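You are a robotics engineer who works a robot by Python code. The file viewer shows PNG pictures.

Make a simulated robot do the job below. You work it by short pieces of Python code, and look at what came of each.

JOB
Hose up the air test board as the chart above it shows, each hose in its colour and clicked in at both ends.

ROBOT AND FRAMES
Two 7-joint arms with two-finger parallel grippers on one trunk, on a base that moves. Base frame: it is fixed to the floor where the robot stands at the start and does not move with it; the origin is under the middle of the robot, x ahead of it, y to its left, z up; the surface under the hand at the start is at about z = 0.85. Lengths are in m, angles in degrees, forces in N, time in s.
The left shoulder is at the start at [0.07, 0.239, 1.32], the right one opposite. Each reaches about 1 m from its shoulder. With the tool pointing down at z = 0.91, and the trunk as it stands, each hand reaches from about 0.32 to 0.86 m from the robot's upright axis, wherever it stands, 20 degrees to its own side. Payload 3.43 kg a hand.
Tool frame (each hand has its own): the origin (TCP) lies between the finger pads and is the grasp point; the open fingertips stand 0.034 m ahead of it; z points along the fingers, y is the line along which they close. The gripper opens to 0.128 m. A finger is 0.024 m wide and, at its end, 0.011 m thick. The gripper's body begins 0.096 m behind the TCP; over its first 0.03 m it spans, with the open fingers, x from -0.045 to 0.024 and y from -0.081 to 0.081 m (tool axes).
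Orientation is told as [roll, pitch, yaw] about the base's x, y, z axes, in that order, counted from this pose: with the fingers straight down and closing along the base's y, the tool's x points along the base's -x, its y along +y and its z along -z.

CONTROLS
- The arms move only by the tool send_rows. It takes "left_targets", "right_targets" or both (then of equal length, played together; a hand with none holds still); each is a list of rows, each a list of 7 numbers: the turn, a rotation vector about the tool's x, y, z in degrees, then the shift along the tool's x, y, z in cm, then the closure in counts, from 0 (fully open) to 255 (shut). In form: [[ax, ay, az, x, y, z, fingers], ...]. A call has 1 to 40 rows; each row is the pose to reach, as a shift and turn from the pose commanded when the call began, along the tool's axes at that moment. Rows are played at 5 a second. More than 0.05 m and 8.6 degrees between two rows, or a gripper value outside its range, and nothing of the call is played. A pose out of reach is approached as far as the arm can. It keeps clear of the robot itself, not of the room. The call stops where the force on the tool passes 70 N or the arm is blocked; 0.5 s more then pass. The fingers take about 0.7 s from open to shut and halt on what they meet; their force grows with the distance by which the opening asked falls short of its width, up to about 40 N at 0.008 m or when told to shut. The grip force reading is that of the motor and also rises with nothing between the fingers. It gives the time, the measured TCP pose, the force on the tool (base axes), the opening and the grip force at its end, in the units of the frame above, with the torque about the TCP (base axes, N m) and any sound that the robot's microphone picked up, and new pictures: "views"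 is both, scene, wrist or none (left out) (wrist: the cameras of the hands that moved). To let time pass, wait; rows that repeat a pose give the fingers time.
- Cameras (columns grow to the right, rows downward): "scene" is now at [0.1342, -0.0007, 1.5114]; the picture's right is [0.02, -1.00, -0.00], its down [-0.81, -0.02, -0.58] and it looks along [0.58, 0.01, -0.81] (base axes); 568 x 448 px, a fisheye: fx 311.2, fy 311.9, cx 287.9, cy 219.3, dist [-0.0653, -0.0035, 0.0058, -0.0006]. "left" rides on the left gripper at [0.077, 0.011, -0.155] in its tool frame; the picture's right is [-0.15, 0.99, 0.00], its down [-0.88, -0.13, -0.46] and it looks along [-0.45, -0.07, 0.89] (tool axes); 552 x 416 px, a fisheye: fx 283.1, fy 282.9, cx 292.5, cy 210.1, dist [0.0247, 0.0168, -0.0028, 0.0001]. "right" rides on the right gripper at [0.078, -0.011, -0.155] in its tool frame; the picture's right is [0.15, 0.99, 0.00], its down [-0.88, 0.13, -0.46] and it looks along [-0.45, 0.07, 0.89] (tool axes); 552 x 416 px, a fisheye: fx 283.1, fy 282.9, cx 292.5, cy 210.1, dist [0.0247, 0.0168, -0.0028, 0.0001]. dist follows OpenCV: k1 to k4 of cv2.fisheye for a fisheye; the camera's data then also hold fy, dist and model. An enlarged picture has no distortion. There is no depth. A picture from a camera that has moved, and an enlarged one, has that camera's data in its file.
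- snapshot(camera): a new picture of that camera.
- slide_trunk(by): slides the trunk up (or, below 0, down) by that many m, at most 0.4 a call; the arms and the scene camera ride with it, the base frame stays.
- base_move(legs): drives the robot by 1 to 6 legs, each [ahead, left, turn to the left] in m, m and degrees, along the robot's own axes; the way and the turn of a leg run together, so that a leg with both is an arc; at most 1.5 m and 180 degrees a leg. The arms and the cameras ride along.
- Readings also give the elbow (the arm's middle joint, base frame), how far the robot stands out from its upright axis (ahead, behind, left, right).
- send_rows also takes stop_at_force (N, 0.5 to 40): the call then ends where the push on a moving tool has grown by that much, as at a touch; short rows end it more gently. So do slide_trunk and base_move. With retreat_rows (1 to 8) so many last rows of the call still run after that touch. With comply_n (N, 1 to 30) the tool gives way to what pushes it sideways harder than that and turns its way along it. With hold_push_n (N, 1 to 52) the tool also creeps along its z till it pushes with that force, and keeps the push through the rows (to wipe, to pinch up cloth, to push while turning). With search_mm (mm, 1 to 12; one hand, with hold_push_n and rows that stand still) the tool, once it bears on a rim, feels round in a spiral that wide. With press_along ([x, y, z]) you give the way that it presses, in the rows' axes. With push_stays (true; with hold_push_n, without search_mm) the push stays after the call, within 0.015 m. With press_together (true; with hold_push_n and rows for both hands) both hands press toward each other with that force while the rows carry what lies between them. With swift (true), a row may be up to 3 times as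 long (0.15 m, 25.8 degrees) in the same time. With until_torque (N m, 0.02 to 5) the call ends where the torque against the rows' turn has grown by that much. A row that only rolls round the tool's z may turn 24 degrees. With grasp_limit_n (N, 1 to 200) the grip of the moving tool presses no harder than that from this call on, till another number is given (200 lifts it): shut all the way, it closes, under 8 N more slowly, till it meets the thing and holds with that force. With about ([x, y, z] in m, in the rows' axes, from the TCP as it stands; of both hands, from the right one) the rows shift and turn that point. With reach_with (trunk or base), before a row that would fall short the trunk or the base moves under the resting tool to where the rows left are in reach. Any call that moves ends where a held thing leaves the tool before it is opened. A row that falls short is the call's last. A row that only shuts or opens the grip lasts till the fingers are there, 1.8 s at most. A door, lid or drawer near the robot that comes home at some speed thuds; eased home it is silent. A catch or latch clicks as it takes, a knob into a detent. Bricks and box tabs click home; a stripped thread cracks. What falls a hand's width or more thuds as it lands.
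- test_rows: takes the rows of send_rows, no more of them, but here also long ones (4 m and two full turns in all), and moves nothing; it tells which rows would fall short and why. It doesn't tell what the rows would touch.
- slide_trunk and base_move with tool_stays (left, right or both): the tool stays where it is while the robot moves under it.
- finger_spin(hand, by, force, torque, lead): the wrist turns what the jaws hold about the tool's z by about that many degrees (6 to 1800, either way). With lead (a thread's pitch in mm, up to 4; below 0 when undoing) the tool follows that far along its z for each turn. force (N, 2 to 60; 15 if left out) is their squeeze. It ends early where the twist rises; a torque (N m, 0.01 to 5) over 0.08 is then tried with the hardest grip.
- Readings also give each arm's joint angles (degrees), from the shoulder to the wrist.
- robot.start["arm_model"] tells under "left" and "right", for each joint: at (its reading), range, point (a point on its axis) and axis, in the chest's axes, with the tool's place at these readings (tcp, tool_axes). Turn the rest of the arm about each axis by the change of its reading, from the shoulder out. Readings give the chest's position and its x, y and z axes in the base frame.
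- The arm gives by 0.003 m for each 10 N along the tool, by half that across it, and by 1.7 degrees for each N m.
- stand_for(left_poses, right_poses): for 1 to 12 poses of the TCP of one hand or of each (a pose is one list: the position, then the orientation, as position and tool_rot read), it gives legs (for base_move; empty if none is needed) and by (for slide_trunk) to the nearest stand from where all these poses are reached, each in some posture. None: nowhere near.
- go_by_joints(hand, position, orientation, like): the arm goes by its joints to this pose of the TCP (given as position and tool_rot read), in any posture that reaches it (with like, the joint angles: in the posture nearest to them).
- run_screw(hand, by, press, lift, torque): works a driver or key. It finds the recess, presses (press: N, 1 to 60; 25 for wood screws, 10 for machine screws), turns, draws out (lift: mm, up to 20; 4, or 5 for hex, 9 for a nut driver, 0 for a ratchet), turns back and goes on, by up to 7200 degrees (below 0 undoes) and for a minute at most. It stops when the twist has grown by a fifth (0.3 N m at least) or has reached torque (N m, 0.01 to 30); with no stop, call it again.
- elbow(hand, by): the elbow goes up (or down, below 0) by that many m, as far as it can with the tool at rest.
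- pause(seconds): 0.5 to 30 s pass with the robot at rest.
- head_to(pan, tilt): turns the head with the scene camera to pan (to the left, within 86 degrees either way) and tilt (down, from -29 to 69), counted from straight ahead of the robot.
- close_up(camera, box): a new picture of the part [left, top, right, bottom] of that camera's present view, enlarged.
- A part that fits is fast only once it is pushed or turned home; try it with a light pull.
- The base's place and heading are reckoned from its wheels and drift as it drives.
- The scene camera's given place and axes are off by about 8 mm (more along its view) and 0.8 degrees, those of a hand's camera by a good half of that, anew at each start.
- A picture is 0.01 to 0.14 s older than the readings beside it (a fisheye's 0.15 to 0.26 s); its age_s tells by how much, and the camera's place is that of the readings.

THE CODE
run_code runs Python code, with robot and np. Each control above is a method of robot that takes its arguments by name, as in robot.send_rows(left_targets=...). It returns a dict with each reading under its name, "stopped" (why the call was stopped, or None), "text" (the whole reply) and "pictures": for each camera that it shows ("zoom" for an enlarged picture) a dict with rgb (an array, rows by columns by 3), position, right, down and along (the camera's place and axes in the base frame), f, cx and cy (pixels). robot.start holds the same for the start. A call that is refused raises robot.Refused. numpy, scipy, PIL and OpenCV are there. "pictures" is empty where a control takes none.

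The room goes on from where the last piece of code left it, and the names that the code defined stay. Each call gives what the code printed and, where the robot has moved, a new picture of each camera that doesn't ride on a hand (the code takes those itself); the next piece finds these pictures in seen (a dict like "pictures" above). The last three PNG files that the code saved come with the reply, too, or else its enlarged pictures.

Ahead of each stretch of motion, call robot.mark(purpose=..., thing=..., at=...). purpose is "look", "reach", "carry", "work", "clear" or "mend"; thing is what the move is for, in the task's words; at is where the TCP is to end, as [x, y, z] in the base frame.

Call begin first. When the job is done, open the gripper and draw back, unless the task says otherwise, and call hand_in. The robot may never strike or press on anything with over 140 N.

Request:
begin()

```text
The code runs in /workdir/runs/start0.
time_s: 0.0
left_position: [0.5219, -0.0208, 1.2707]
left_tool_rot: [0.0, 0.0, 0.1]
left_contact_force: [-0.1, -0.6, 0.1]
left_moment: [-0.01, 0.02, -0.01]
left_width: 0.128
left_grip_force: 0.2
left_joint angles: [110.2, 14.2, -86.3, 99.2, -69.4, 95.1, -93.4]
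left_elbow: [0.468, 0.3124, 1.4683]
right_position: [0.4498, -0.4003, 1.2838]
right_tool_rot: [0.1, 0.1, 0.0]
right_contact_force: [0.2, 0.2, -0.2]
right_moment: [0.03, 0.04, -0.01]
right_width: 0.1281
right_grip_force: 0.0
right_joint angles: [-11.8, 129.0, 19.0, 118.4, -54.2, 75.7, -145.4]
right_elbow: [0.1579, -0.5626, 1.5873]
trunk travel left (down, up): [-0.8, 0.14]
robot x, y, heading: [0.0018, 0.0012, -0.2]
stands out: [0.576, 0.299, 0.37, 0.656]
chest position: [0.0046, -0.0014, 1.32]
chest axes: [[1.0, 0.0, -0.0035], [0.0, 1.0, 0.0015], [0.0035, -0.0015, 1.0]]
head pan, tilt: [1.1, 54.3]
at 0 s; pictures: scene
```

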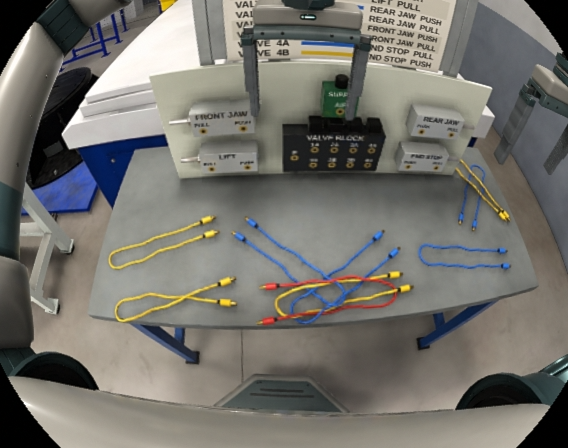

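```python
import numpy as np, cv2, os
from PIL import Image
print(robot.start.keys())
print(robot.start['text'])
print({k:(v if k!='rgb' else v.shape) for k,v in robot.start['pictures']['scene'].items()})
print(robot.start['arm_model'])
z=robot.close_up(camera='scene',box=[180,0,480,130])
z=robot.close_up(camera='scene',box=[160,60,340,200])
z=robot.close_up(camera='scene',box=[300,60,480,200])
print({k:(v if k!='rgb' else v.shape) for k,v in z['pictures']['zoom'].items()})
print(z['text'])
```

```text
dict_keys(['stopped', 'text', 'time_s', 'left_position', 'left_tool_rot', 'left_contact_force', 'left_moment', 'left_width', 'left_grip_force', 'left_joint angles', 'left_elbow', 'right_position', 'right_tool_rot', 'right_contact_force', 'right_moment', 'right_width', 'right_grip_force', 'right_joint angles', 'right_elbow', 'trunk travel left (down, up)', 'robot x, y, heading', 'stands out', 'chest position', 'chest axes', 'head pan, tilt', 'pictures', 'arm_model'])
time_s: 0.0
left_position: [0.5219, -0.0208, 1.2707]
left_tool_rot: [0.0, 0.0, 0.1]
left_contact_force: [-0.1, -0.6, 0.1]
left_moment: [-0.01, 0.02, -0.01]
left_width: 0.128
left_grip_force: 0.2
left_joint angles: [110.2, 14.2, -86.3, 99.2, -69.4, 95.1, -93.4]
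left_elbow: [0.468, 0.3124, 1.4683]
right_position: [0.4498, -0.4003, 1.2838]
right_tool_rot: [0.1, 0.1, 0.0]
right_contact_force: [0.2, 0.2, -0.2]
right_moment: [0.03, 0.04, -0.01]
right_width: 0.1281
right_grip_force: 0.0
right_joint angles: [-11.8, 129.0, 19.0, 118.4, -54.2, 75.7, -145.4]
right_elbow: [0.1579, -0.5626, 1.5873]
trunk travel left (down, up): [-0.8, 0.14]
robot x, y, heading: [0.0018, 0.0012, -0.2]
stands out: [0.576, 0.299, 0.37, 0.656]
chest position: [0.0046, -0.0014, 1.32]
chest axes: [[1.0, 0.0, -0.0035], [0.0, 1.0, 0.0015], [0.0035, -0.0015, 1.0]]
head pan, tilt: [1.1, 54.3]
{'position': array([ 1.3420e-01, -7.0000e-04,  1.5114e+00]), 'right': array([ 0.0196, -0.9998, -0.0015]), 'down': array([-0.8142, -0.0151, -0.5804]), 'along': array([ 0.5802,  0.0127, -0.8144]), 'f': 311.2, 'cx': 287.9, 'cy': 219.3, 'fy': 311.9, 'dist': array([-0.0653, -0.0035,  0.0058, -0.0006]), 'model': 'fisheye', 'age_s': 0.186, 'rgb': (448, 568, 3)}
{'left': {'at': [110.22, 14.2, -86.35, 99.15, -69.36, 95.06, -93.41], 'range': [[-66.0, 170.0], [-23.0, 147.0], [-147.0, 147.0], [2.0, 144.0], [-164.0, 164.0], [-115.0, 115.0], [-172.0, 172.0]], 'point': [[0.0654, 0.1652, 0.0003], [0.0654, 0.2414, 0.0002], [0.1821, 0.273, 0.0437], [0.4614, 0.3151, 0.1498], [0.4982, 0.211, 0.1712], [0.5119, -0.0166, 0.192], [0.5123, -0.0167, 0.137]], 'axis': [[0.0, -1.0, 0.0015], [-0.3489, 0.0014, 0.9372], [-0.9085, -0.2458, -0.3379], [0.3628, -0.0631, -0.9297], [-0.06, 0.994, -0.0909], [0.9981, 0.0608, 0.0063], [-0.0064, 0.0023, 1.0]], 'slides': [False, False, False, False, False, False, False], 'tcp': [0.5134, -0.0171, -0.044], 'tool_axes': [[-1.0, -0.0014, -0.0064], [-0.0014, 1.0, -0.0023], [0.0064, -0.0023, -1.0]]}, 'right': {'at': [-11.77, 129.02, 19.02, 118.37, -54.2, 75.75, -145.42], 'range':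 [[-66.0, 170.0], [-23.0, 147.0], [-147.0, 147.0], [2.0, 144.0], [-164.0, 164.0], [-115.0, 115.0], [-172.0, 172.0]], 'point': [[0.0654, -0.1613, 0.0008], [0.0654, -0.2375, 0.0009], [0.0816, -0.3372, 0.0804], [0.1513, -0.5632, 0.2676], [0.2563, -0.5232, 0.2601], [0.4393, -0.3974, 0.2047], [0.4396, -0.3975, 0.1497]], 'axis': [[0.0, -1.0, 0.0015], [-0.9797, 0.0003, 0.2005], [0.1262, -0.776, 0.6179], [-0.1721, 0.5963, 0.7841], [0.7997, 0.5493, -0.2423], [-0.5672, 0.8236, -0.0048], [0.006, -0.0017, -1.0]], 'slides': [False, False, False, False, False, False, False], 'tcp': [0.4407, -0.3978, -0.0313], 'tool_axes': [[-1.0, 0.0004, -0.006], [0.0004, 1.0, -0.0017], [0.006, -0.0017, -1.0]]}}
{'position': array([ 1.3420e-01, -7.0000e-04,  1.5114e+00]), 'right': array([ 0.0196, -0.9998, -0.0015]), 'down': array([-0.8142, -0.0151, -0.5804]), 'along': array([ 0.5802,  0.0127, -0.8144]), 'f': 692.4, 'cx': -27.1, 'cy': 551.4, 'age_s': 0.186, 'rgb': (568, 568, 3)}
2.22 times; it has an f, cx and cy of its own
at 0 s; pictures: 002_zoom.png, 003_zoom.png, 004_zoom.png
```

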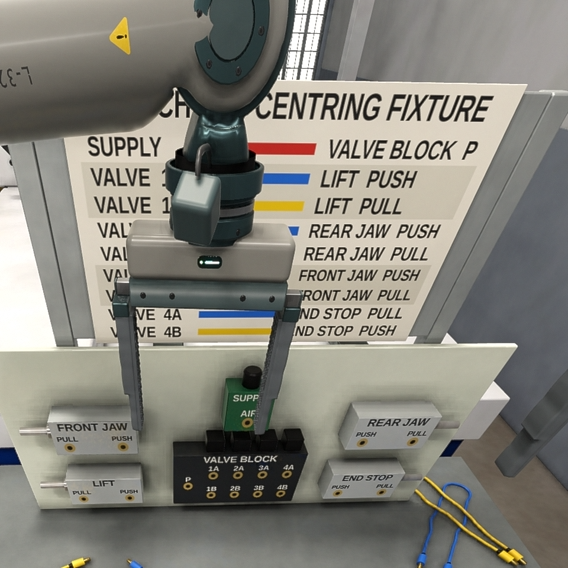

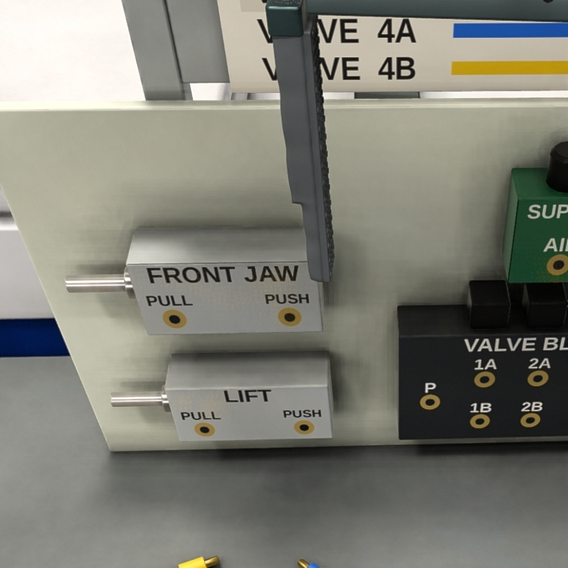

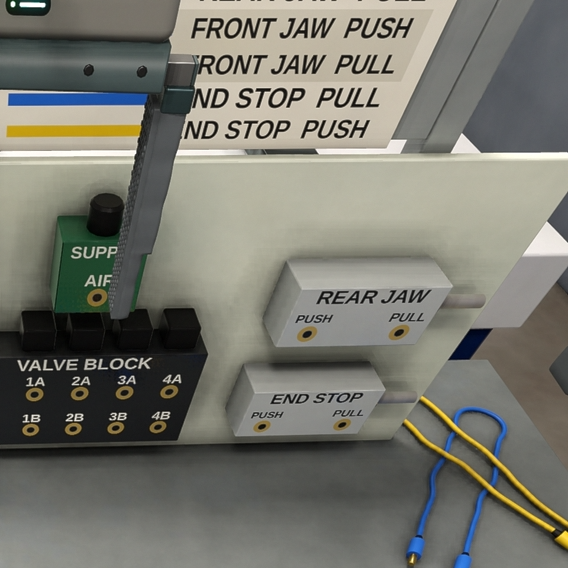

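```python
def save(p,name,scale=1):
    im=Image.fromarray(p['rgb'])
    if scale!=1: im=im.resize((int(im.width*scale),int(im.height*scale)),Image.LANCZOS)
    im.save(name)
L0=robot.snapshot(camera='left')['pictures']['left']
R0=robot.snapshot(camera='right')['pictures']['right']
S0=robot.snapshot(camera='scene')['pictures']['scene']
save(L0,'l.png',1.5);save(R0,'r.png',1.5);save(S0,'s.png',2)
print({k:v for k,v in L0.items() if k!='rgb'})
print({k:v for k,v in R0.items() if k!='rgb'})
```

```text
{'position': array([ 0.4455, -0.0104,  1.4262]), 'right': array([1.453e-01, 9.894e-01, 7.000e-04]), 'down': array([ 0.881 , -0.1298,  0.455 ]), 'along': array([ 0.4503, -0.0654, -0.8905]), 'f': 283.1, 'cx': 292.5, 'cy': 210.1, 'fy': 282.9, 'dist': array([ 0.0247,  0.0168, -0.0028,  0.0001]), 'model': 'fisheye', 'age_s': 0.186}
{'position': array([ 0.3714, -0.4139,  1.4405]), 'right': array([-1.476e-01,  9.891e-01,  8.000e-04]), 'down': array([0.8811, 0.1311, 0.4544]), 'along': array([ 0.4493,  0.0678, -0.8908]), 'f': 283.1, 'cx': 292.5, 'cy': 210.1, 'fy': 282.9, 'dist': array([ 0.0247,  0.0168, -0.0028,  0.0001]), 'model': 'fisheye', 'age_s': 0.211}
at 0 s; pictures: l.png, r.png, s.png
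```

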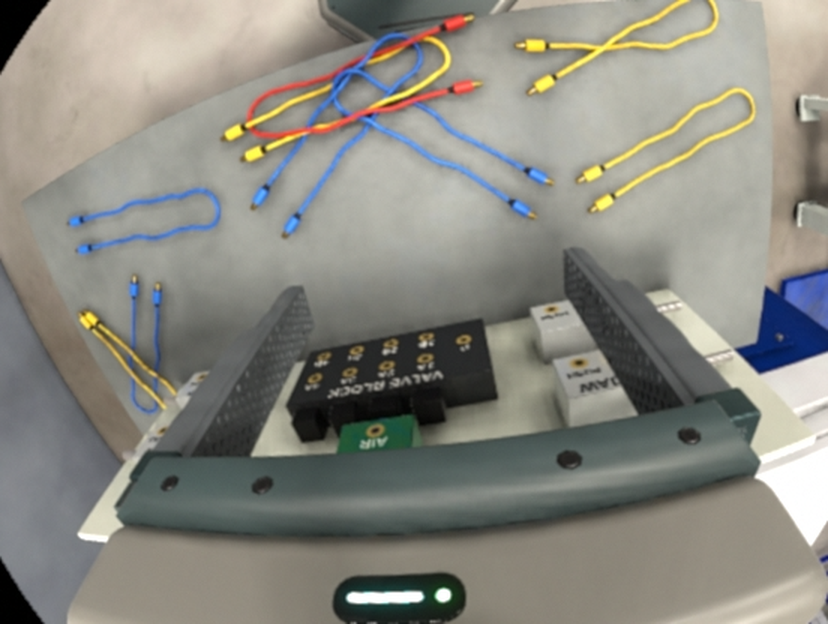

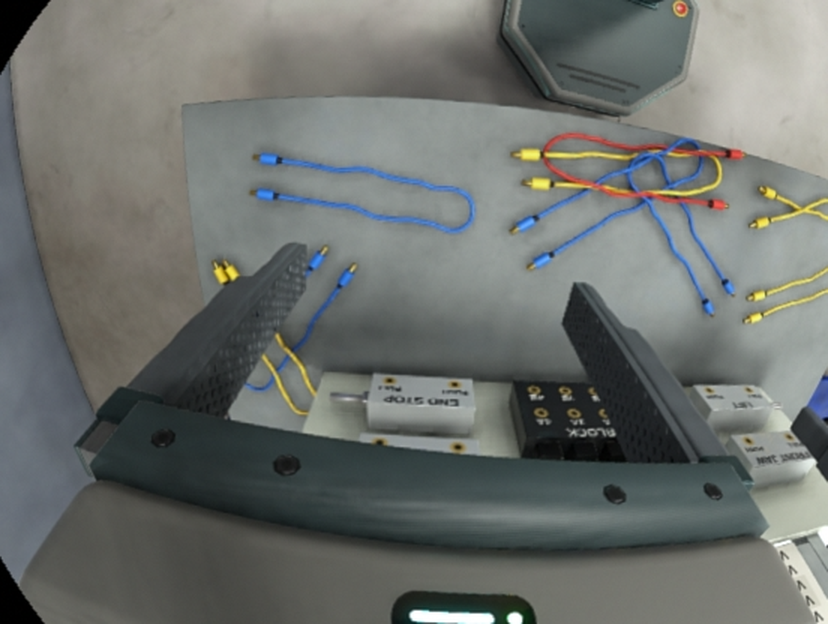

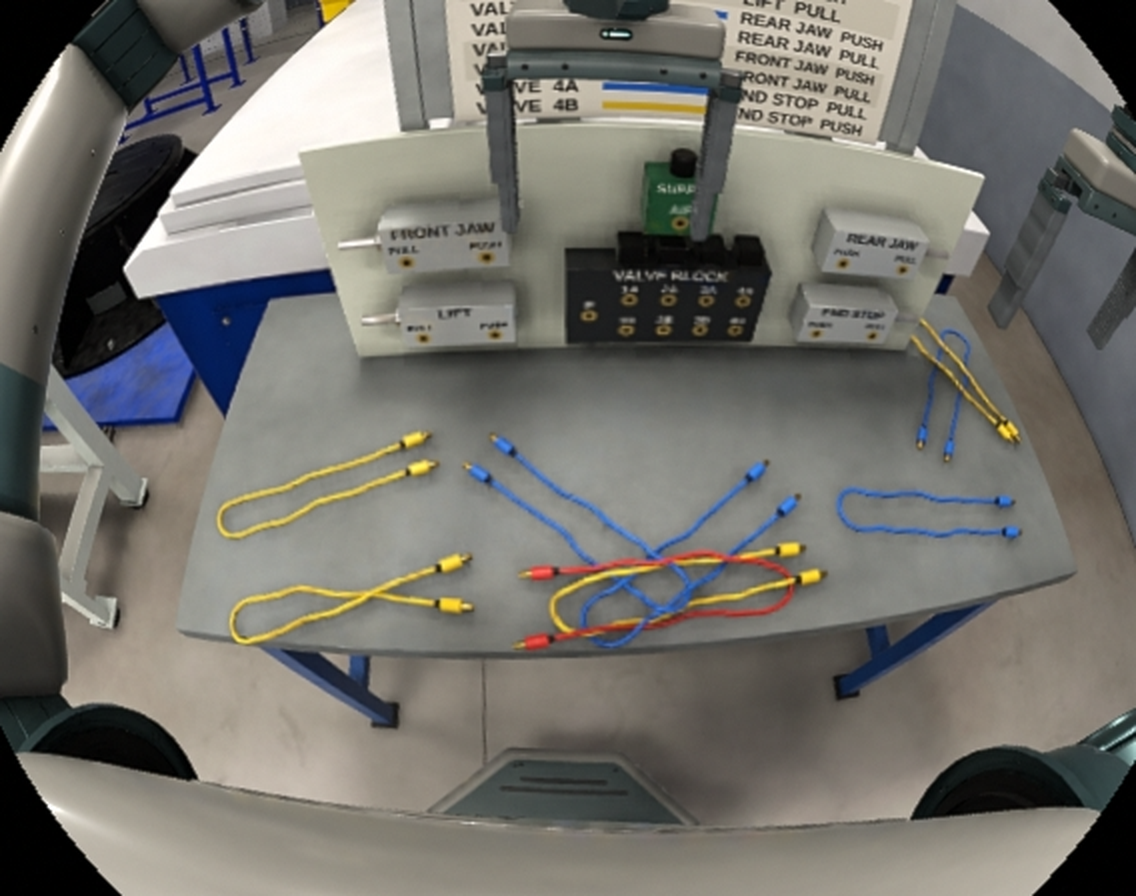

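```python
def zoom(cam,box):
    return robot.close_up(camera=cam,box=[int(b) for b in box])['pictures']['zoom']
Z1=zoom('scene',[245,215,425,345])
Z2=zoom('scene',[410,140,530,290])
Z3=zoom('scene',[185,200,275,290])
save(Z1,'a.png',2);save(Z2,'b.png',2);save(Z3,'c.png',2)
```

```text
at 0 s; pictures: a.png, b.png, c.png
```

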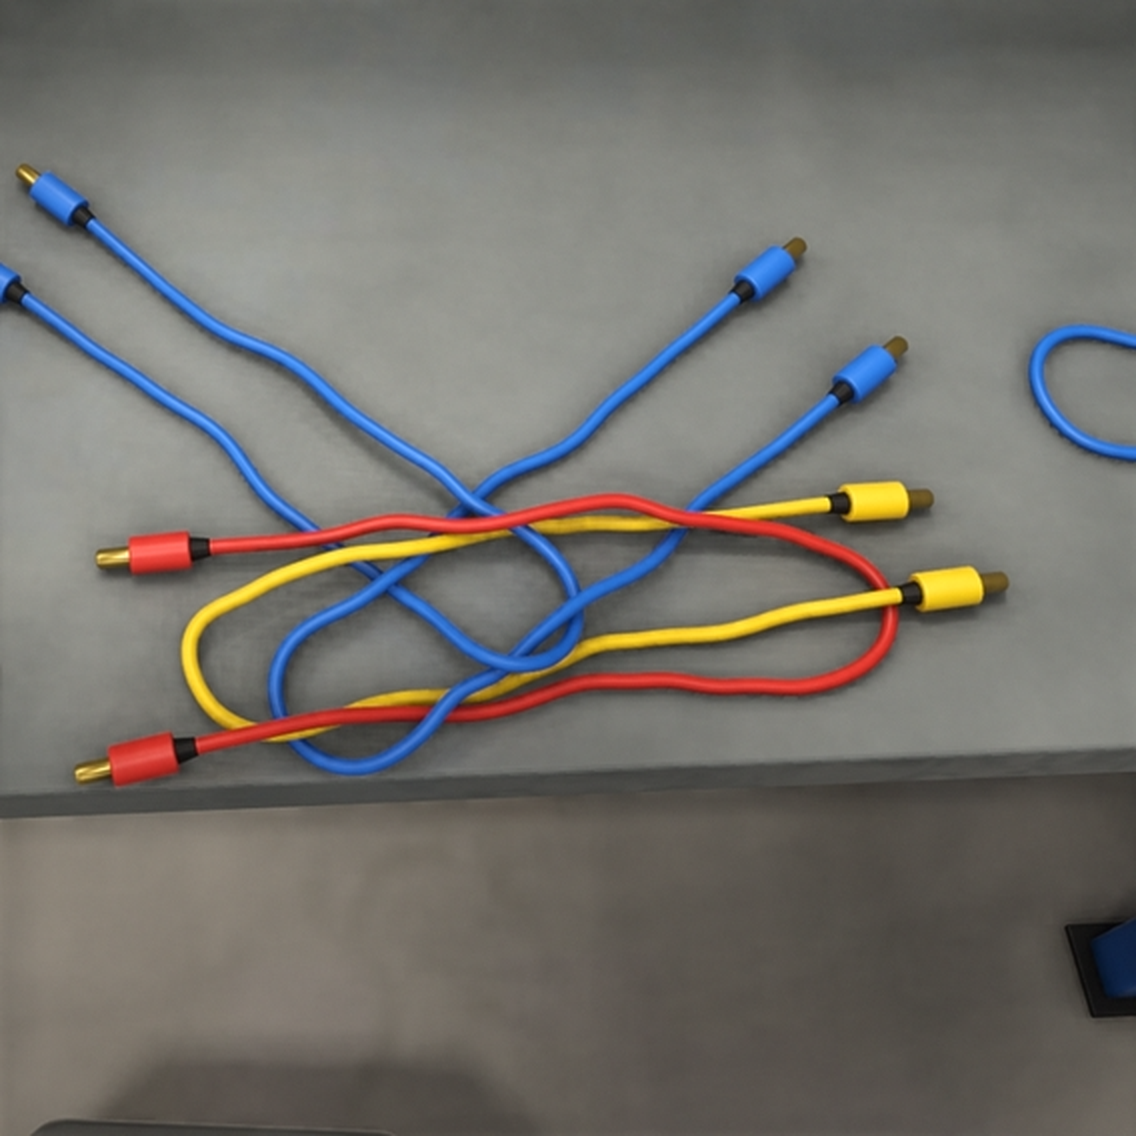

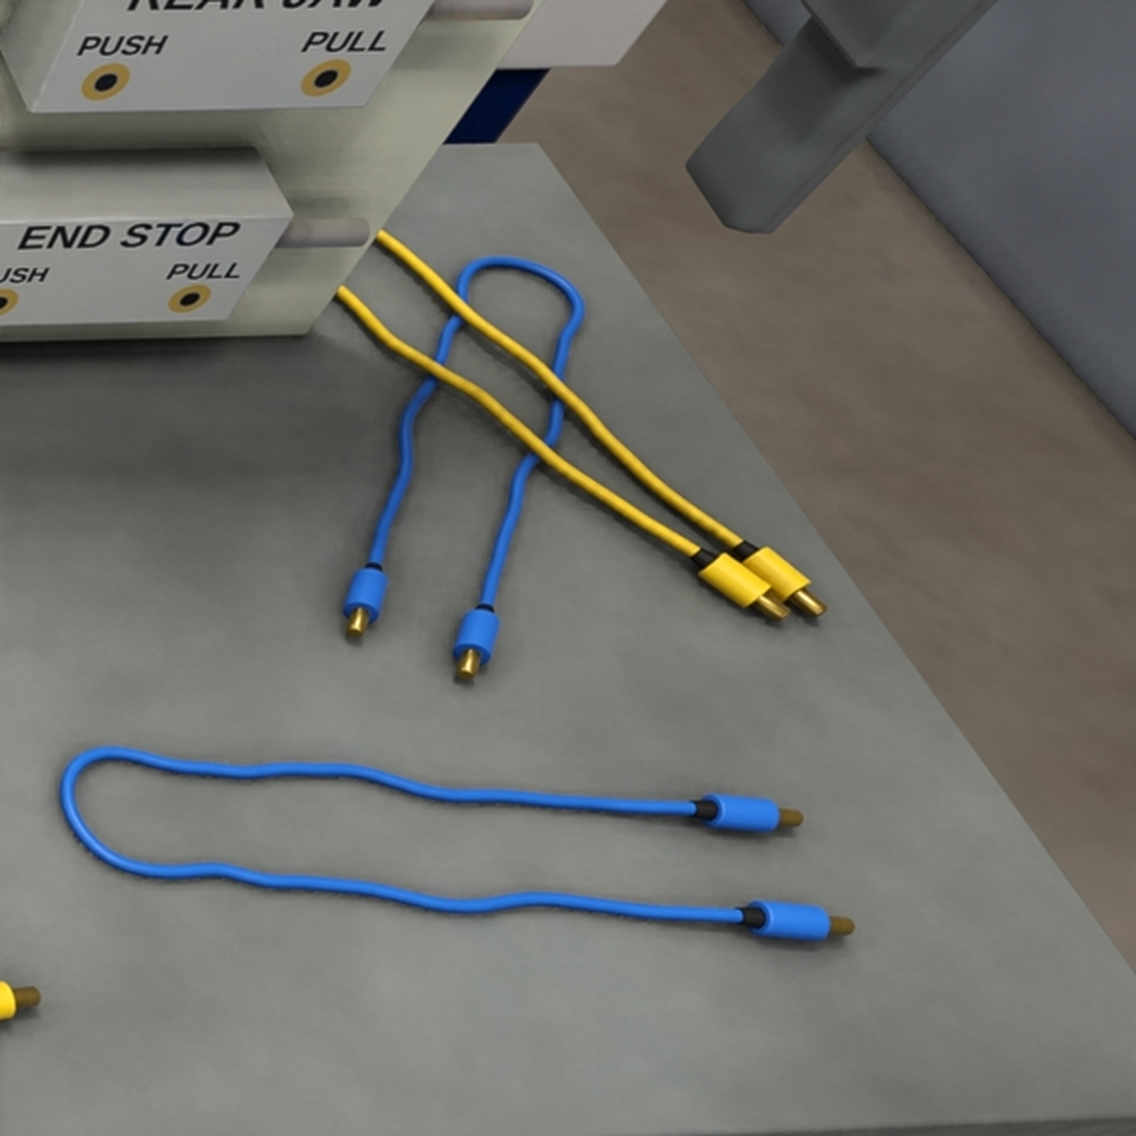

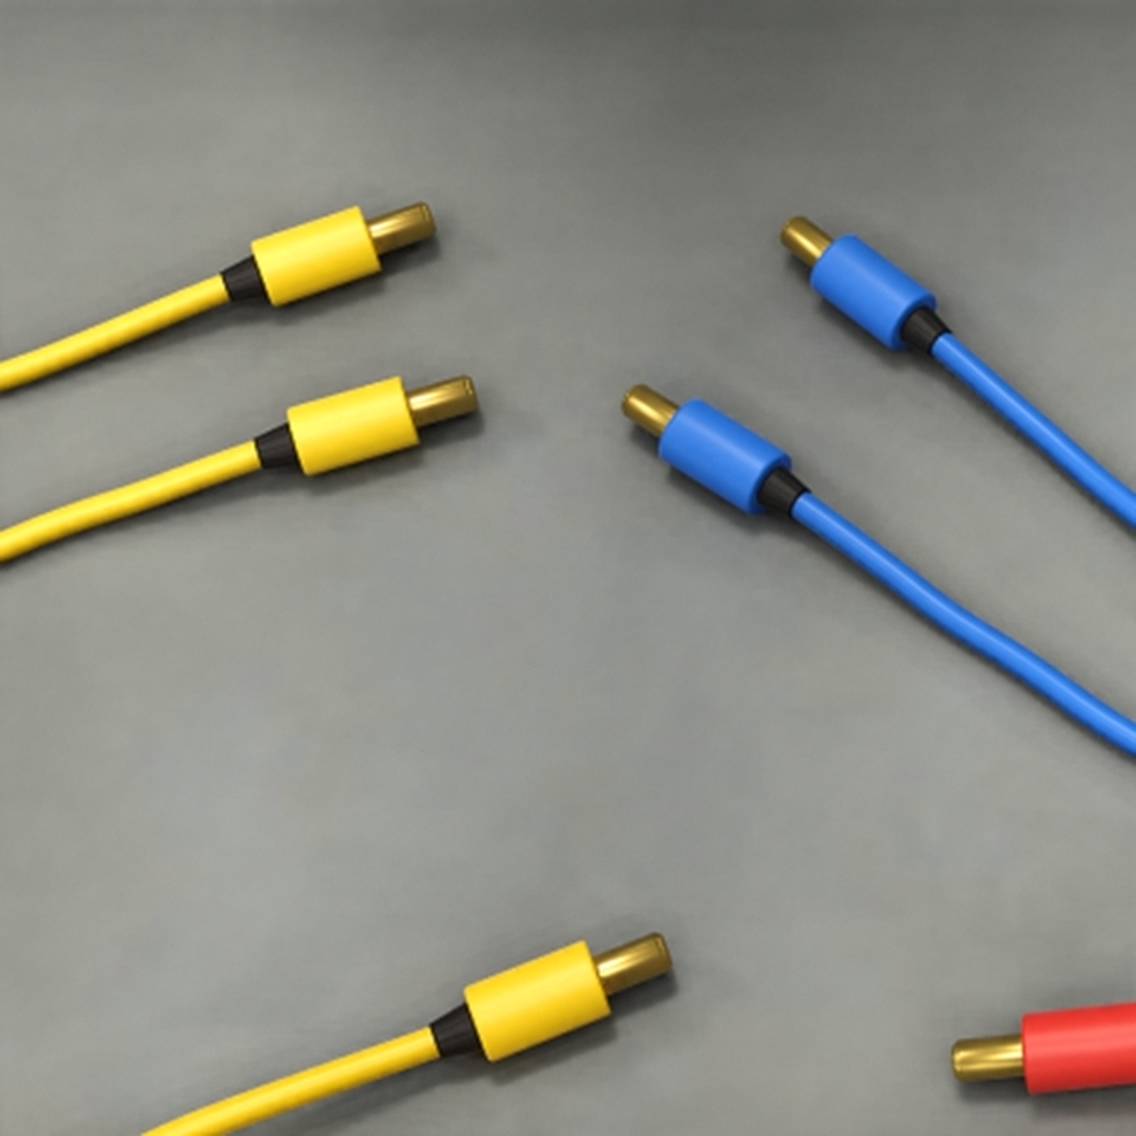

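```python
from scipy.spatial.transform import Rotation as Rot
from scipy.optimize import least_squares
np.set_printoptions(precision=4,suppress=True,linewidth=160)
def camR(p):
    M=np.array([p['right'],p['down'],p['along']]).T
    U,_,Vt=np.linalg.svd(M); return U@Vt
def ray_c(p,uv):
    u,v=uv
    if p.get('model')=='fisheye':
        x=(u-p['cx'])/p['f']; y=(v-p['cy'])/p['fy']; td=np.hypot(x,y); k=p['dist']; t=td
        for _ in range(20):
            t2=t*t; f=t*(1+k[0]*t2+k[1]*t2**2+k[2]*t2**3+k[3]*t2**4)-td
            df=1+3*k[0]*t2+5*k[1]*t2**2+7*k[2]*t2**3+9*k[3]*t2**4
            t-=f/df
        s=np.sin(t)/max(td,1e-9)
        return np.array([x*s,y*s,np.cos(t)])
    d=np.array([(u-p['cx'])/p['f'],(v-p['cy'])/p.get('fy',p['f']),1.0]); return d/np.linalg.norm(d)
def ray(p,uv): return np.array(p['position']),camR(p)@ray_c(p,uv)
def proj_c(p,c):
    if p.get('model')=='fisheye':
        r=np.hypot(c[0],c[1]); t=np.arctan2(r,c[2]); k=p['dist']; t2=t*t
        td=t*(1+k[0]*t2+k[1]*t2**2+k[2]*t2**3+k[3]*t2**4); s=td/max(r,1e-9)
        return np.array([p['cx']+p['f']*c[0]*s,p['cy']+p['fy']*c[1]*s])
    return np.array([p['cx']+p['f']*c[0]/c[2],p['cy']+p.get('fy',p['f'])*c[1]/c[2]])
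def proj(p,X): return proj_c(p,camR(p).T@(np.array(X)-p['position']))
def tri(rays):
    A=np.zeros((3,3));b=np.zeros(3)
    for o,d in rays:
        M=np.eye(3)-np.outer(d,d);A+=M;b+=M@o
    X=np.linalg.solve(A,b)
    return X,[round(float(np.linalg.norm(np.cross(X-o,d)))*1000,1) for o,d in rays]
def onz(p,uv,z):
    o,d=ray(p,uv); return o+d*(z-o[2])/d[2]
pts={
'P':((589,316),(465,341),None),
'1A':((629,299),(426,359),None),
'1B':((626,329),(427,340),None),
'4A':((743,301),(315,379),(541,413)),
'4B':((735,330),(324,358),(534,391)),
'AIR':((680,223),(375,431),None),
'LIFTpush':((495,334),(551,309),(710,390)),
'FJpush':((487,257),(579,363),(748,440)),
'ESpush':((817,333),None,(455,384)),
'ESpull':((873,335),None,(390,381)),
'RJpush':((843,263),None,(458,447)),
'RJpull':((903,269),None,(381,444)),
'red1':((542,573),(464,87),(718,204)),
'red2':((539,641),(456,23),(734,154)),
'y1':((791,549),(254,153),(541,183)),
'b1':((503,446),(523,208),(708,306)),
'b5':((1003,501),(86,248),(266,195)),
}
for k,(s,l,r) in pts.items():
    rs=[ray(S0,np.array(s)/2-.25)]
    if l: rs.append(ray(L0,np.array(l)/1.5-.17))
    if r: rs.append(ray(R0,np.array(r)/1.5-.17))
    print(k,*tri(rs))
```

```text
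P [ 0.7223 -0.0109  0.9598] [6.3, 6.3]
1A [ 0.719  -0.0602  0.9948] [6.0, 6.0]
1B [ 0.7288 -0.0612  0.9322] [6.9, 6.9]
4A [ 0.7359 -0.2119  0.9847] [5.2, 5.0, 1.6]
4B [ 0.7372 -0.2118  0.9303] [6.1, 6.1, 1.4]
AIR [ 0.7166 -0.1093  1.1176] [4.3, 4.3]
LIFTpush [0.7039 0.1087 0.9378] [9.9, 8.4, 4.4]
FJpush [0.7048 0.1081 1.0659] [8.2, 7.1, 3.7]
ESpush [ 0.7437 -0.3334  0.9246] [1.1, 1.1]
ESpull [ 0.7523 -0.4311  0.9233] [0.3, 0.3]
RJpush [ 0.7438 -0.334   1.0573] [0.1, 0.1]
RJpull [ 0.7489 -0.4301  1.0596] [1.9, 1.9]
red1 [0.4111 0.0357 0.8577] [9.1, 10.0, 5.1]
red2 [0.3275 0.0362 0.8611] [8.4, 8.8, 5.0]
y1 [ 0.4436 -0.2604  0.8575] [6.2, 7.6, 3.1]
b1 [0.5846 0.0945 0.8553] [9.7, 8.6, 5.1]
b5 [ 0.5125 -0.6516  0.8414] [6.4, 6.3, 0.7]
at 0 s; pictures: none, as the robot has not moved
```

```python
za=zoom('scene',[280,95,390,180])
zb=zoom('left',[185,200,345,310])
zc=zoom('scene',[470,50,568,190])
save(za,'a.png',2);save(zb,'b.png',2);save(zc,'c.png',1.5)
```

```text
at 0 s; pictures: a.png, b.png, c.png
```

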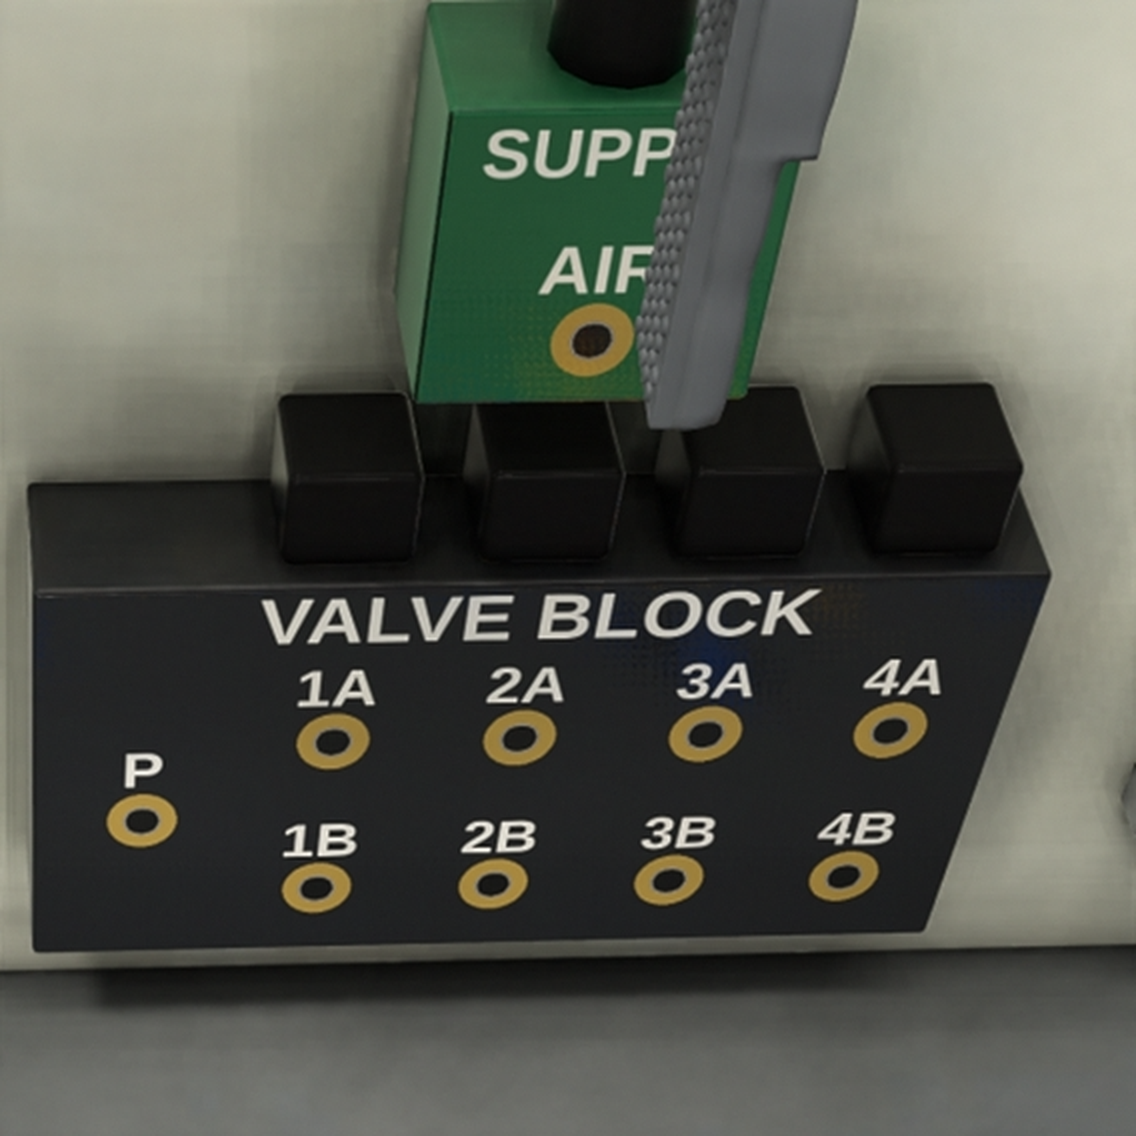

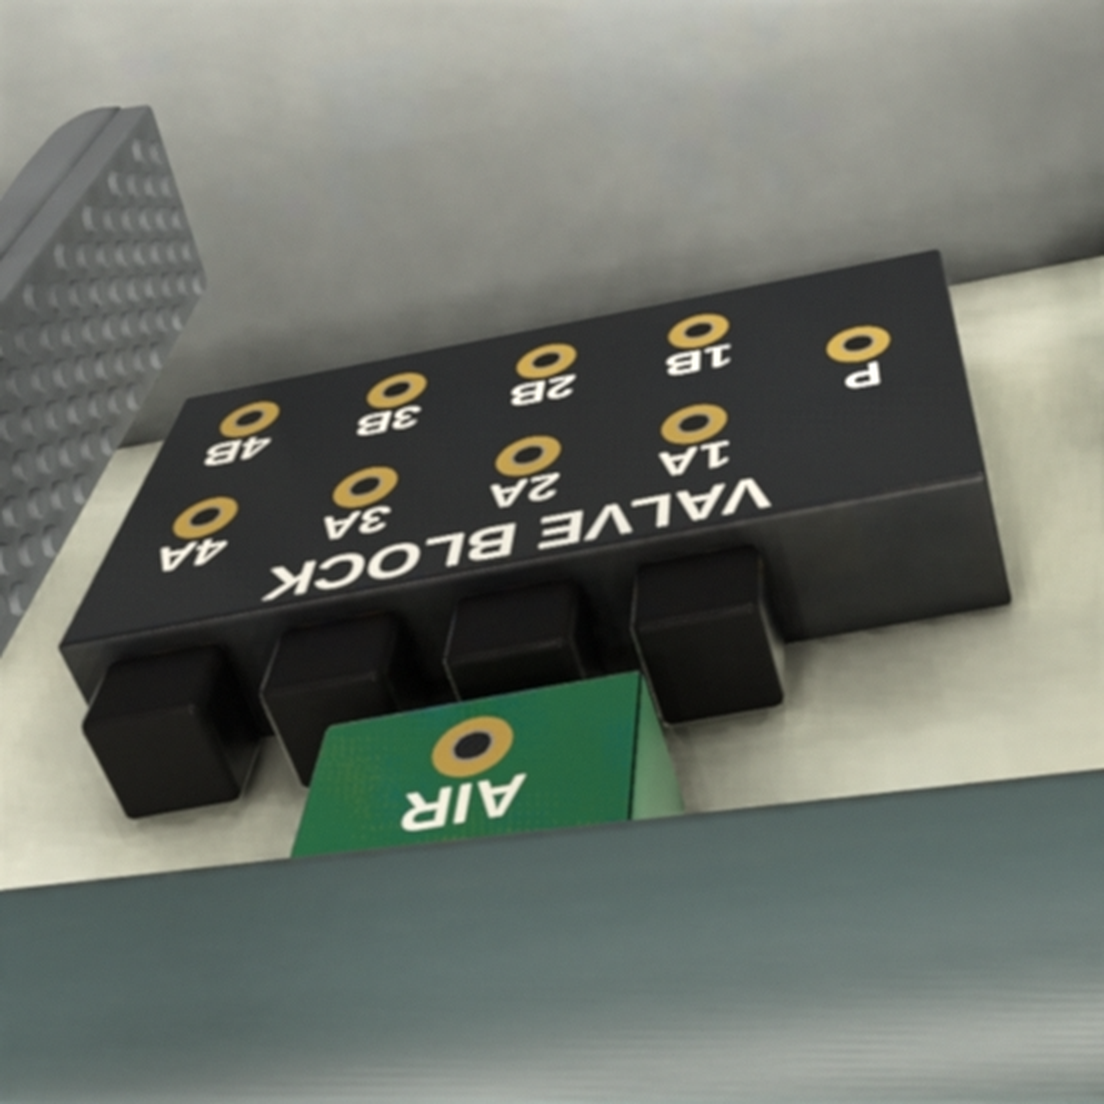

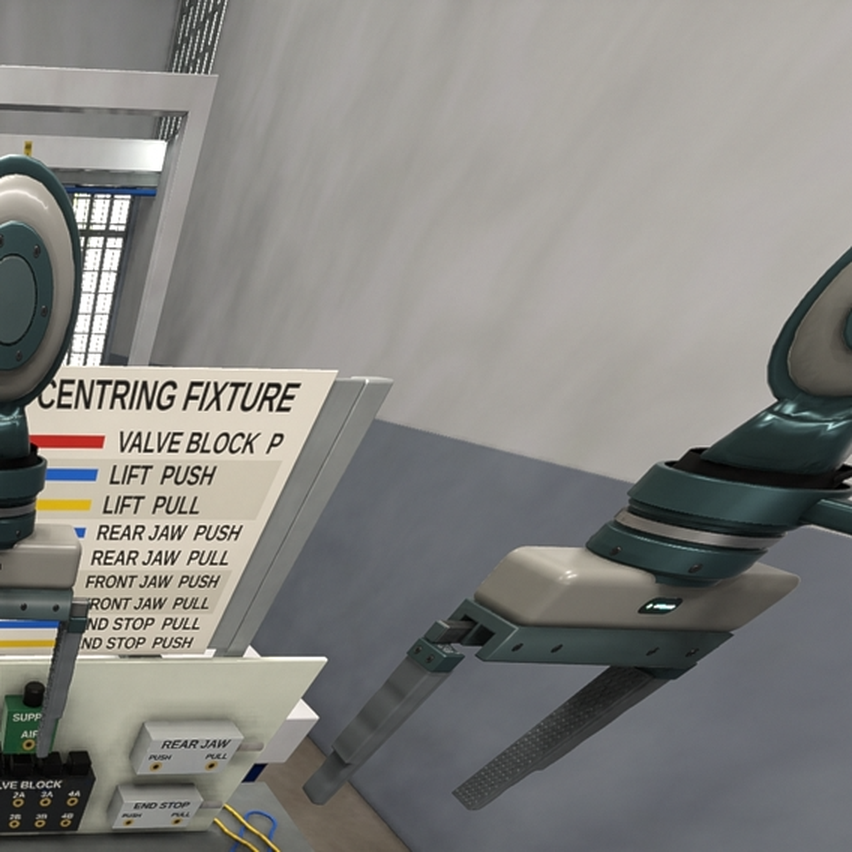

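```python
from scipy import ndimage as ndi
CAL={c:np.zeros(6) for c in('scene','left','right')}   # dt(cam), dr(cam)
def fix(p,cam=None,cal=None):
    cam=cam or p['cam']; d=(cal or CAL)[cam]
    if 'pos0' not in p: p['pos0']=np.array(p['position']); p['R0']=camR(p); p['cam']=cam
    R=p['R0']@Rot.from_rotvec(d[3:]).as_matrix()
    p['position']=p['pos0']+p['R0']@d[:3]; p['right'],p['down'],p['along']=R.T
    return p
def zoom(cam,box):
    return fix(robot.close_up(camera=cam,box=[int(round(b)) for b in box])['pictures']['zoom'],cam)
def snap(cam): return fix(robot.snapshot(camera=cam)['pictures'][cam],cam)
def projN(p,X):
    c=(np.asarray(X)-p['position'])@camR(p)
    if p.get('model')=='fisheye':
        r=np.hypot(c[...,0],c[...,1]); t=np.arctan2(r,c[...,2]); k=p['dist']; t2=t*t
        s=t*(1+k[0]*t2+k[1]*t2**2+k[2]*t2**3+k[3]*t2**4)/np.maximum(r,1e-9)
        return np.stack([p['cx']+p['f']*c[...,0]*s,p['cy']+p['fy']*c[...,1]*s],-1)
    return np.stack([p['cx']+p['f']*c[...,0]/c[...,2],p['cy']+p['f']*c[...,1]/c[...,2]],-1)
def zoom_at(full,X,half=46):
    u,v=proj(full,X); H,W=full['rgb'].shape[:2]
    if not(3<u<W-3 and 3<v<H-3): return None
    u=np.clip(u,half,W-half); v=np.clip(v,half,H-half)
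    return zoom(full['cam'],[u-half,v-half,u+half,v+half])
def rectify(p,o,ex,ey,half,res):
    n=int(round(half/res)); g=np.arange(-n,n+1)*res
    X=np.asarray(o)+g[None,:,None]*ex+g[:,None,None]*ey
    uv=projN(p,X).astype(np.float32)
    return cv2.remap(p['rgb'],uv[...,0],uv[...,1],cv2.INTER_LINEAR),n
BYAW=np.radians(4.9)
def bframe():
    n=np.array([np.cos(BYAW),np.sin(BYAW),0]); r=np.array([np.sin(BYAW),-np.cos(BYAW),0]); return n,r,np.array([0,0,-1.])
def find_ring(p,X,half=0.028,res=0.0002,rr=None):
    n,r,d=bframe(); im,N=rectify(p,X,r,d,half,res); f=im.astype(float)
    b=ndi.gaussian_filter(np.minimum(f[...,0],f[...,1]*1.25)-f[...,2],1)
    yy,xx=np.mgrid[-55:56,-55:56]; q=np.hypot(xx,yy)*res
    K=((q>0.0055)&(q<0.0088)).astype(np.float32); K/=K.sum()
    K2=((q<0.003)|((q>0.0100)&(q<0.011))).astype(np.float32); K2/=K2.sum()
    sc=cv2.filter2D(b.astype(np.float32),-1,K-K2); sc[:40]=0;sc[-40:]=0;sc[:,:40]=0;sc[:,-40:]=0
    cy,cx=np.unravel_index(np.argmax(sc),sc.shape); s=sc[cy,cx]
    if s<30: return None,im
    c=np.array([cx,cy],float)
    for it in range(2):
        P=[]
        for a in np.linspace(0,2*np.pi,72,endpoint=False):
            t=np.arange(0.0065,0.0125,0.00005)/res
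            v=ndi.map_coordinates(b,[c[1]+t*np.sin(a),c[0]+t*np.cos(a)],order=1)
            hi=v[:20].mean(); lo=v[-15:].mean()
            if hi-lo<0.5*s: continue
            k=np.argmax(v<(hi+lo)/2); P.append(c+t[k]*np.array([np.cos(a),np.sin(a)]))
        P=np.array(P)
        if len(P)<30: return None,im
        fit=least_squares(lambda w:np.hypot(*(P-w[:2]).T)-w[2],[*c,47],loss='cauchy',f_scale=1.0); c=fit.x[:2]
    im=im.copy(); cv2.circle(im,(int(c[0]*16),int(c[1]*16)),int(fit.x[2]*16),(255,0,0),1,cv2.LINE_AA,4)
    Xc=np.asarray(X)+(c[0]-N)*res*r+(c[1]-N)*res*d
    return dict(X=Xc,rad=fit.x[2]*res,n=len(P),rms=np.sqrt(np.mean(fit.fun**2))*res,ray=ray_c(p,proj(p,Xc))),im
for p,c in((S0,'scene'),(L0,'left'),(R0,'right')): fix(p,c)
n_,r_,d_=bframe()
def bp(s,z): return np.array([0.7235,-0.111,z])+s*r_
PORT={'P':bp(-.1,.958),'AIR':bp(0,1.117),'LIFT PUSH':bp(-.222,.932),'LIFT PULL':bp(-.318,.932),'FRONT JAW PUSH':bp(-.222,1.063),'FRONT JAW PULL':bp(-.318,1.063),
 'END STOP PUSH':bp(.222,.926),'END STOP PULL':bp(.32,.926),'REAR JAW PUSH':bp(.222,1.058),'REAR JAW PULL':bp(.32,1.058)}
for i in range(4): PORT[f'{i+1}A']=bp(-.05+.05*i,.987); PORT[f'{i+1}B']=bp(-.05+.05*i,.931)
def sheet(ims,name,cols=6,size=None):
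    ims=[cv2.resize(i,size) if size else i for i in ims]; h,w=ims[0].shape[:2]; rows=(len(ims)+cols-1)//cols
    o=np.zeros((rows*h,cols*w,3),np.uint8)
    for k,i in enumerate(ims): o[k//cols*h:k//cols*h+h,k%cols*w:k%cols*w+w]=i
    Image.fromarray(o).save(name)
OBS=[]
def obs_ports(full,names=None,add=True,verbose=True,half=0.028):
    ims=[];out={}
    for k in (names or PORT):
        z=zoom_at(full,PORT[k])
        if z is None: continue
        r,im=find_ring(z,PORT[k],half=half)
        im=im.copy(); cv2.putText(im,k,(3,16),0,0.55,(255,0,255),2); ims.append(im)
        if r:
            n,rr,d=bframe(); e=r['X']-PORT[k]
            if verbose: print(full['cam'],k,'right %.1f up %.1f rad %.2f n %d rms %.2f'%(e@rr*1e3,e[2]*1e3,r['rad']*1e3,r['n'],r['rms']*1e3))
            out[k]=r
            if add and r['n']>=50 and r['rms']<0.0004: OBS.append(dict(cam=full['cam'],pos0=z['pos0'],R0=z['R0'],name=k,ray=r['ray'],view=full.get('view',0)))
    return out,ims
for p,nm in((S0,'a'),(L0,'b'),(R0,'c')):
    o,ims=obs_ports(p,half=0.034); sheet(ims,nm+'.png',size=(190,190))
```

```text
scene P right -5.6 up 7.6 rad 9.58 n 72 rms 0.08
scene AIR right -3.0 up -7.2 rad 9.63 n 72 rms 0.07
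scene LIFT PUSH right -6.0 up 8.4 rad 9.56 n 72 rms 0.12
scene LIFT PULL right -5.5 up 12.0 rad 9.50 n 72 rms 0.10
scene FRONT JAW PUSH right -4.1 up 7.0 rad 9.59 n 72 rms 0.11
scene FRONT JAW PULL right -3.7 up 9.9 rad 9.54 n 72 rms 0.10
scene END STOP PUSH right 0.5 up -1.7 rad 9.81 n 72 rms 0.17
scene END STOP PULL right 2.0 up -5.4 rad 9.86 n 72 rms 0.19
scene REAR JAW PUSH right 3.0 up -2.2 rad 9.83 n 72 rms 0.17
scene REAR JAW PULL right 4.6 up -5.2 rad 9.88 n 72 rms 0.20
scene 1A right -5.0 up 3.6 rad 9.65 n 72 rms 0.08
scene 1B right -6.0 up 6.2 rad 9.63 n 72 rms 0.09
scene 2A right -4.8 up 1.9 rad 9.69 n 72 rms 0.08
scene 2B right -5.7 up 4.3 rad 9.67 n 72 rms 0.09
scene 3A right -4.6 up 0.5 rad 9.69 n 72 rms 0.09
scene 3B right -5.4 up 2.6 rad 9.71 n 72 rms 0.09
scene 4A right -4.0 up -1.1 rad 9.71 n 72 rms 0.10
scene 4B right -4.8 up 0.7 rad 9.75 n 72 rms 0.10
left P right 6.7 up 11.7 rad 9.37 n 72 rms 0.10
left AIR right 4.1 up -5.3 rad 9.44 n 72 rms 0.07
left LIFT PUSH right 9.3 up 6.7 rad 9.36 n 72 rms 0.09
left FRONT JAW PUSH right 9.1 up 3.2 rad 9.38 n 72 rms 0.09
left END STOP PULL right 7.5 up 3.0 rad 9.32 n 72 rms 0.45
left REAR JAW PULL right 7.7 up 1.2 rad 9.33 n 72 rms 0.60
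left 1A right 5.3 up 8.1 rad 9.46 n 72 rms 0.08
left 1B right 5.5 up 11.5 rad 9.47 n 72 rms 0.10
left 2A right 4.2 up 7.3 rad 9.48 n 72 rms 0.09
left 2B right 4.3 up 10.8 rad 9.50 n 72 rms 0.11
left 3A right 3.1 up 6.5 rad 9.52 n 72 rms 0.10
left 3B right 3.2 up 9.9 rad 9.55 n 72 rms 0.13
left 4A right 2.3 up 5.8 rad 9.56 n 72 rms 0.12
left 4B right 2.1 up 9.3 rad 9.59 n 72 rms 0.15
right LIFT PUSH right -1.2 up -0.5 rad 9.71 n 72 rms 0.13
right LIFT PULL right -0.8 up 0.6 rad 9.77 n 72 rms 0.19
right FRONT JAW PUSH right -0.1 up 0.1 rad 9.65 n 72 rms 0.13
right FRONT JAW PULL right 0.5 up 0.9 rad 9.65 n 72 rms 0.16
right END STOP PUSH right 1.5 up 1.2 rad 9.77 n 72 rms 0.06
right END STOP PULL right 0.9 up 0.2 rad 9.80 n 72 rms 0.07
right REAR JAW PUSH right 1.8 up 1.7 rad 9.75 n 72 rms 0.07
right REAR JAW PULL right 1.0 up 1.2 rad 9.88 n 45 rms 0.38
right 2A right 3.1 up 1.2 rad 9.86 n 38 rms 0.10
right 2B right 2.8 up 3.1 rad 9.91 n 39 rms 0.24
right 3A right 3.0 up 0.8 rad 9.70 n 72 rms 0.07
right 3B right 2.7 up 2.7 rad 9.72 n 72 rms 0.08
right 4A right 2.7 up 0.4 rad 9.69 n 72 rms 0.06
right 4B right 2.6 up 1.8 rad 9.71 n 72 rms 0.09
at 0 s; pictures: a.png, b.png, c.png
```

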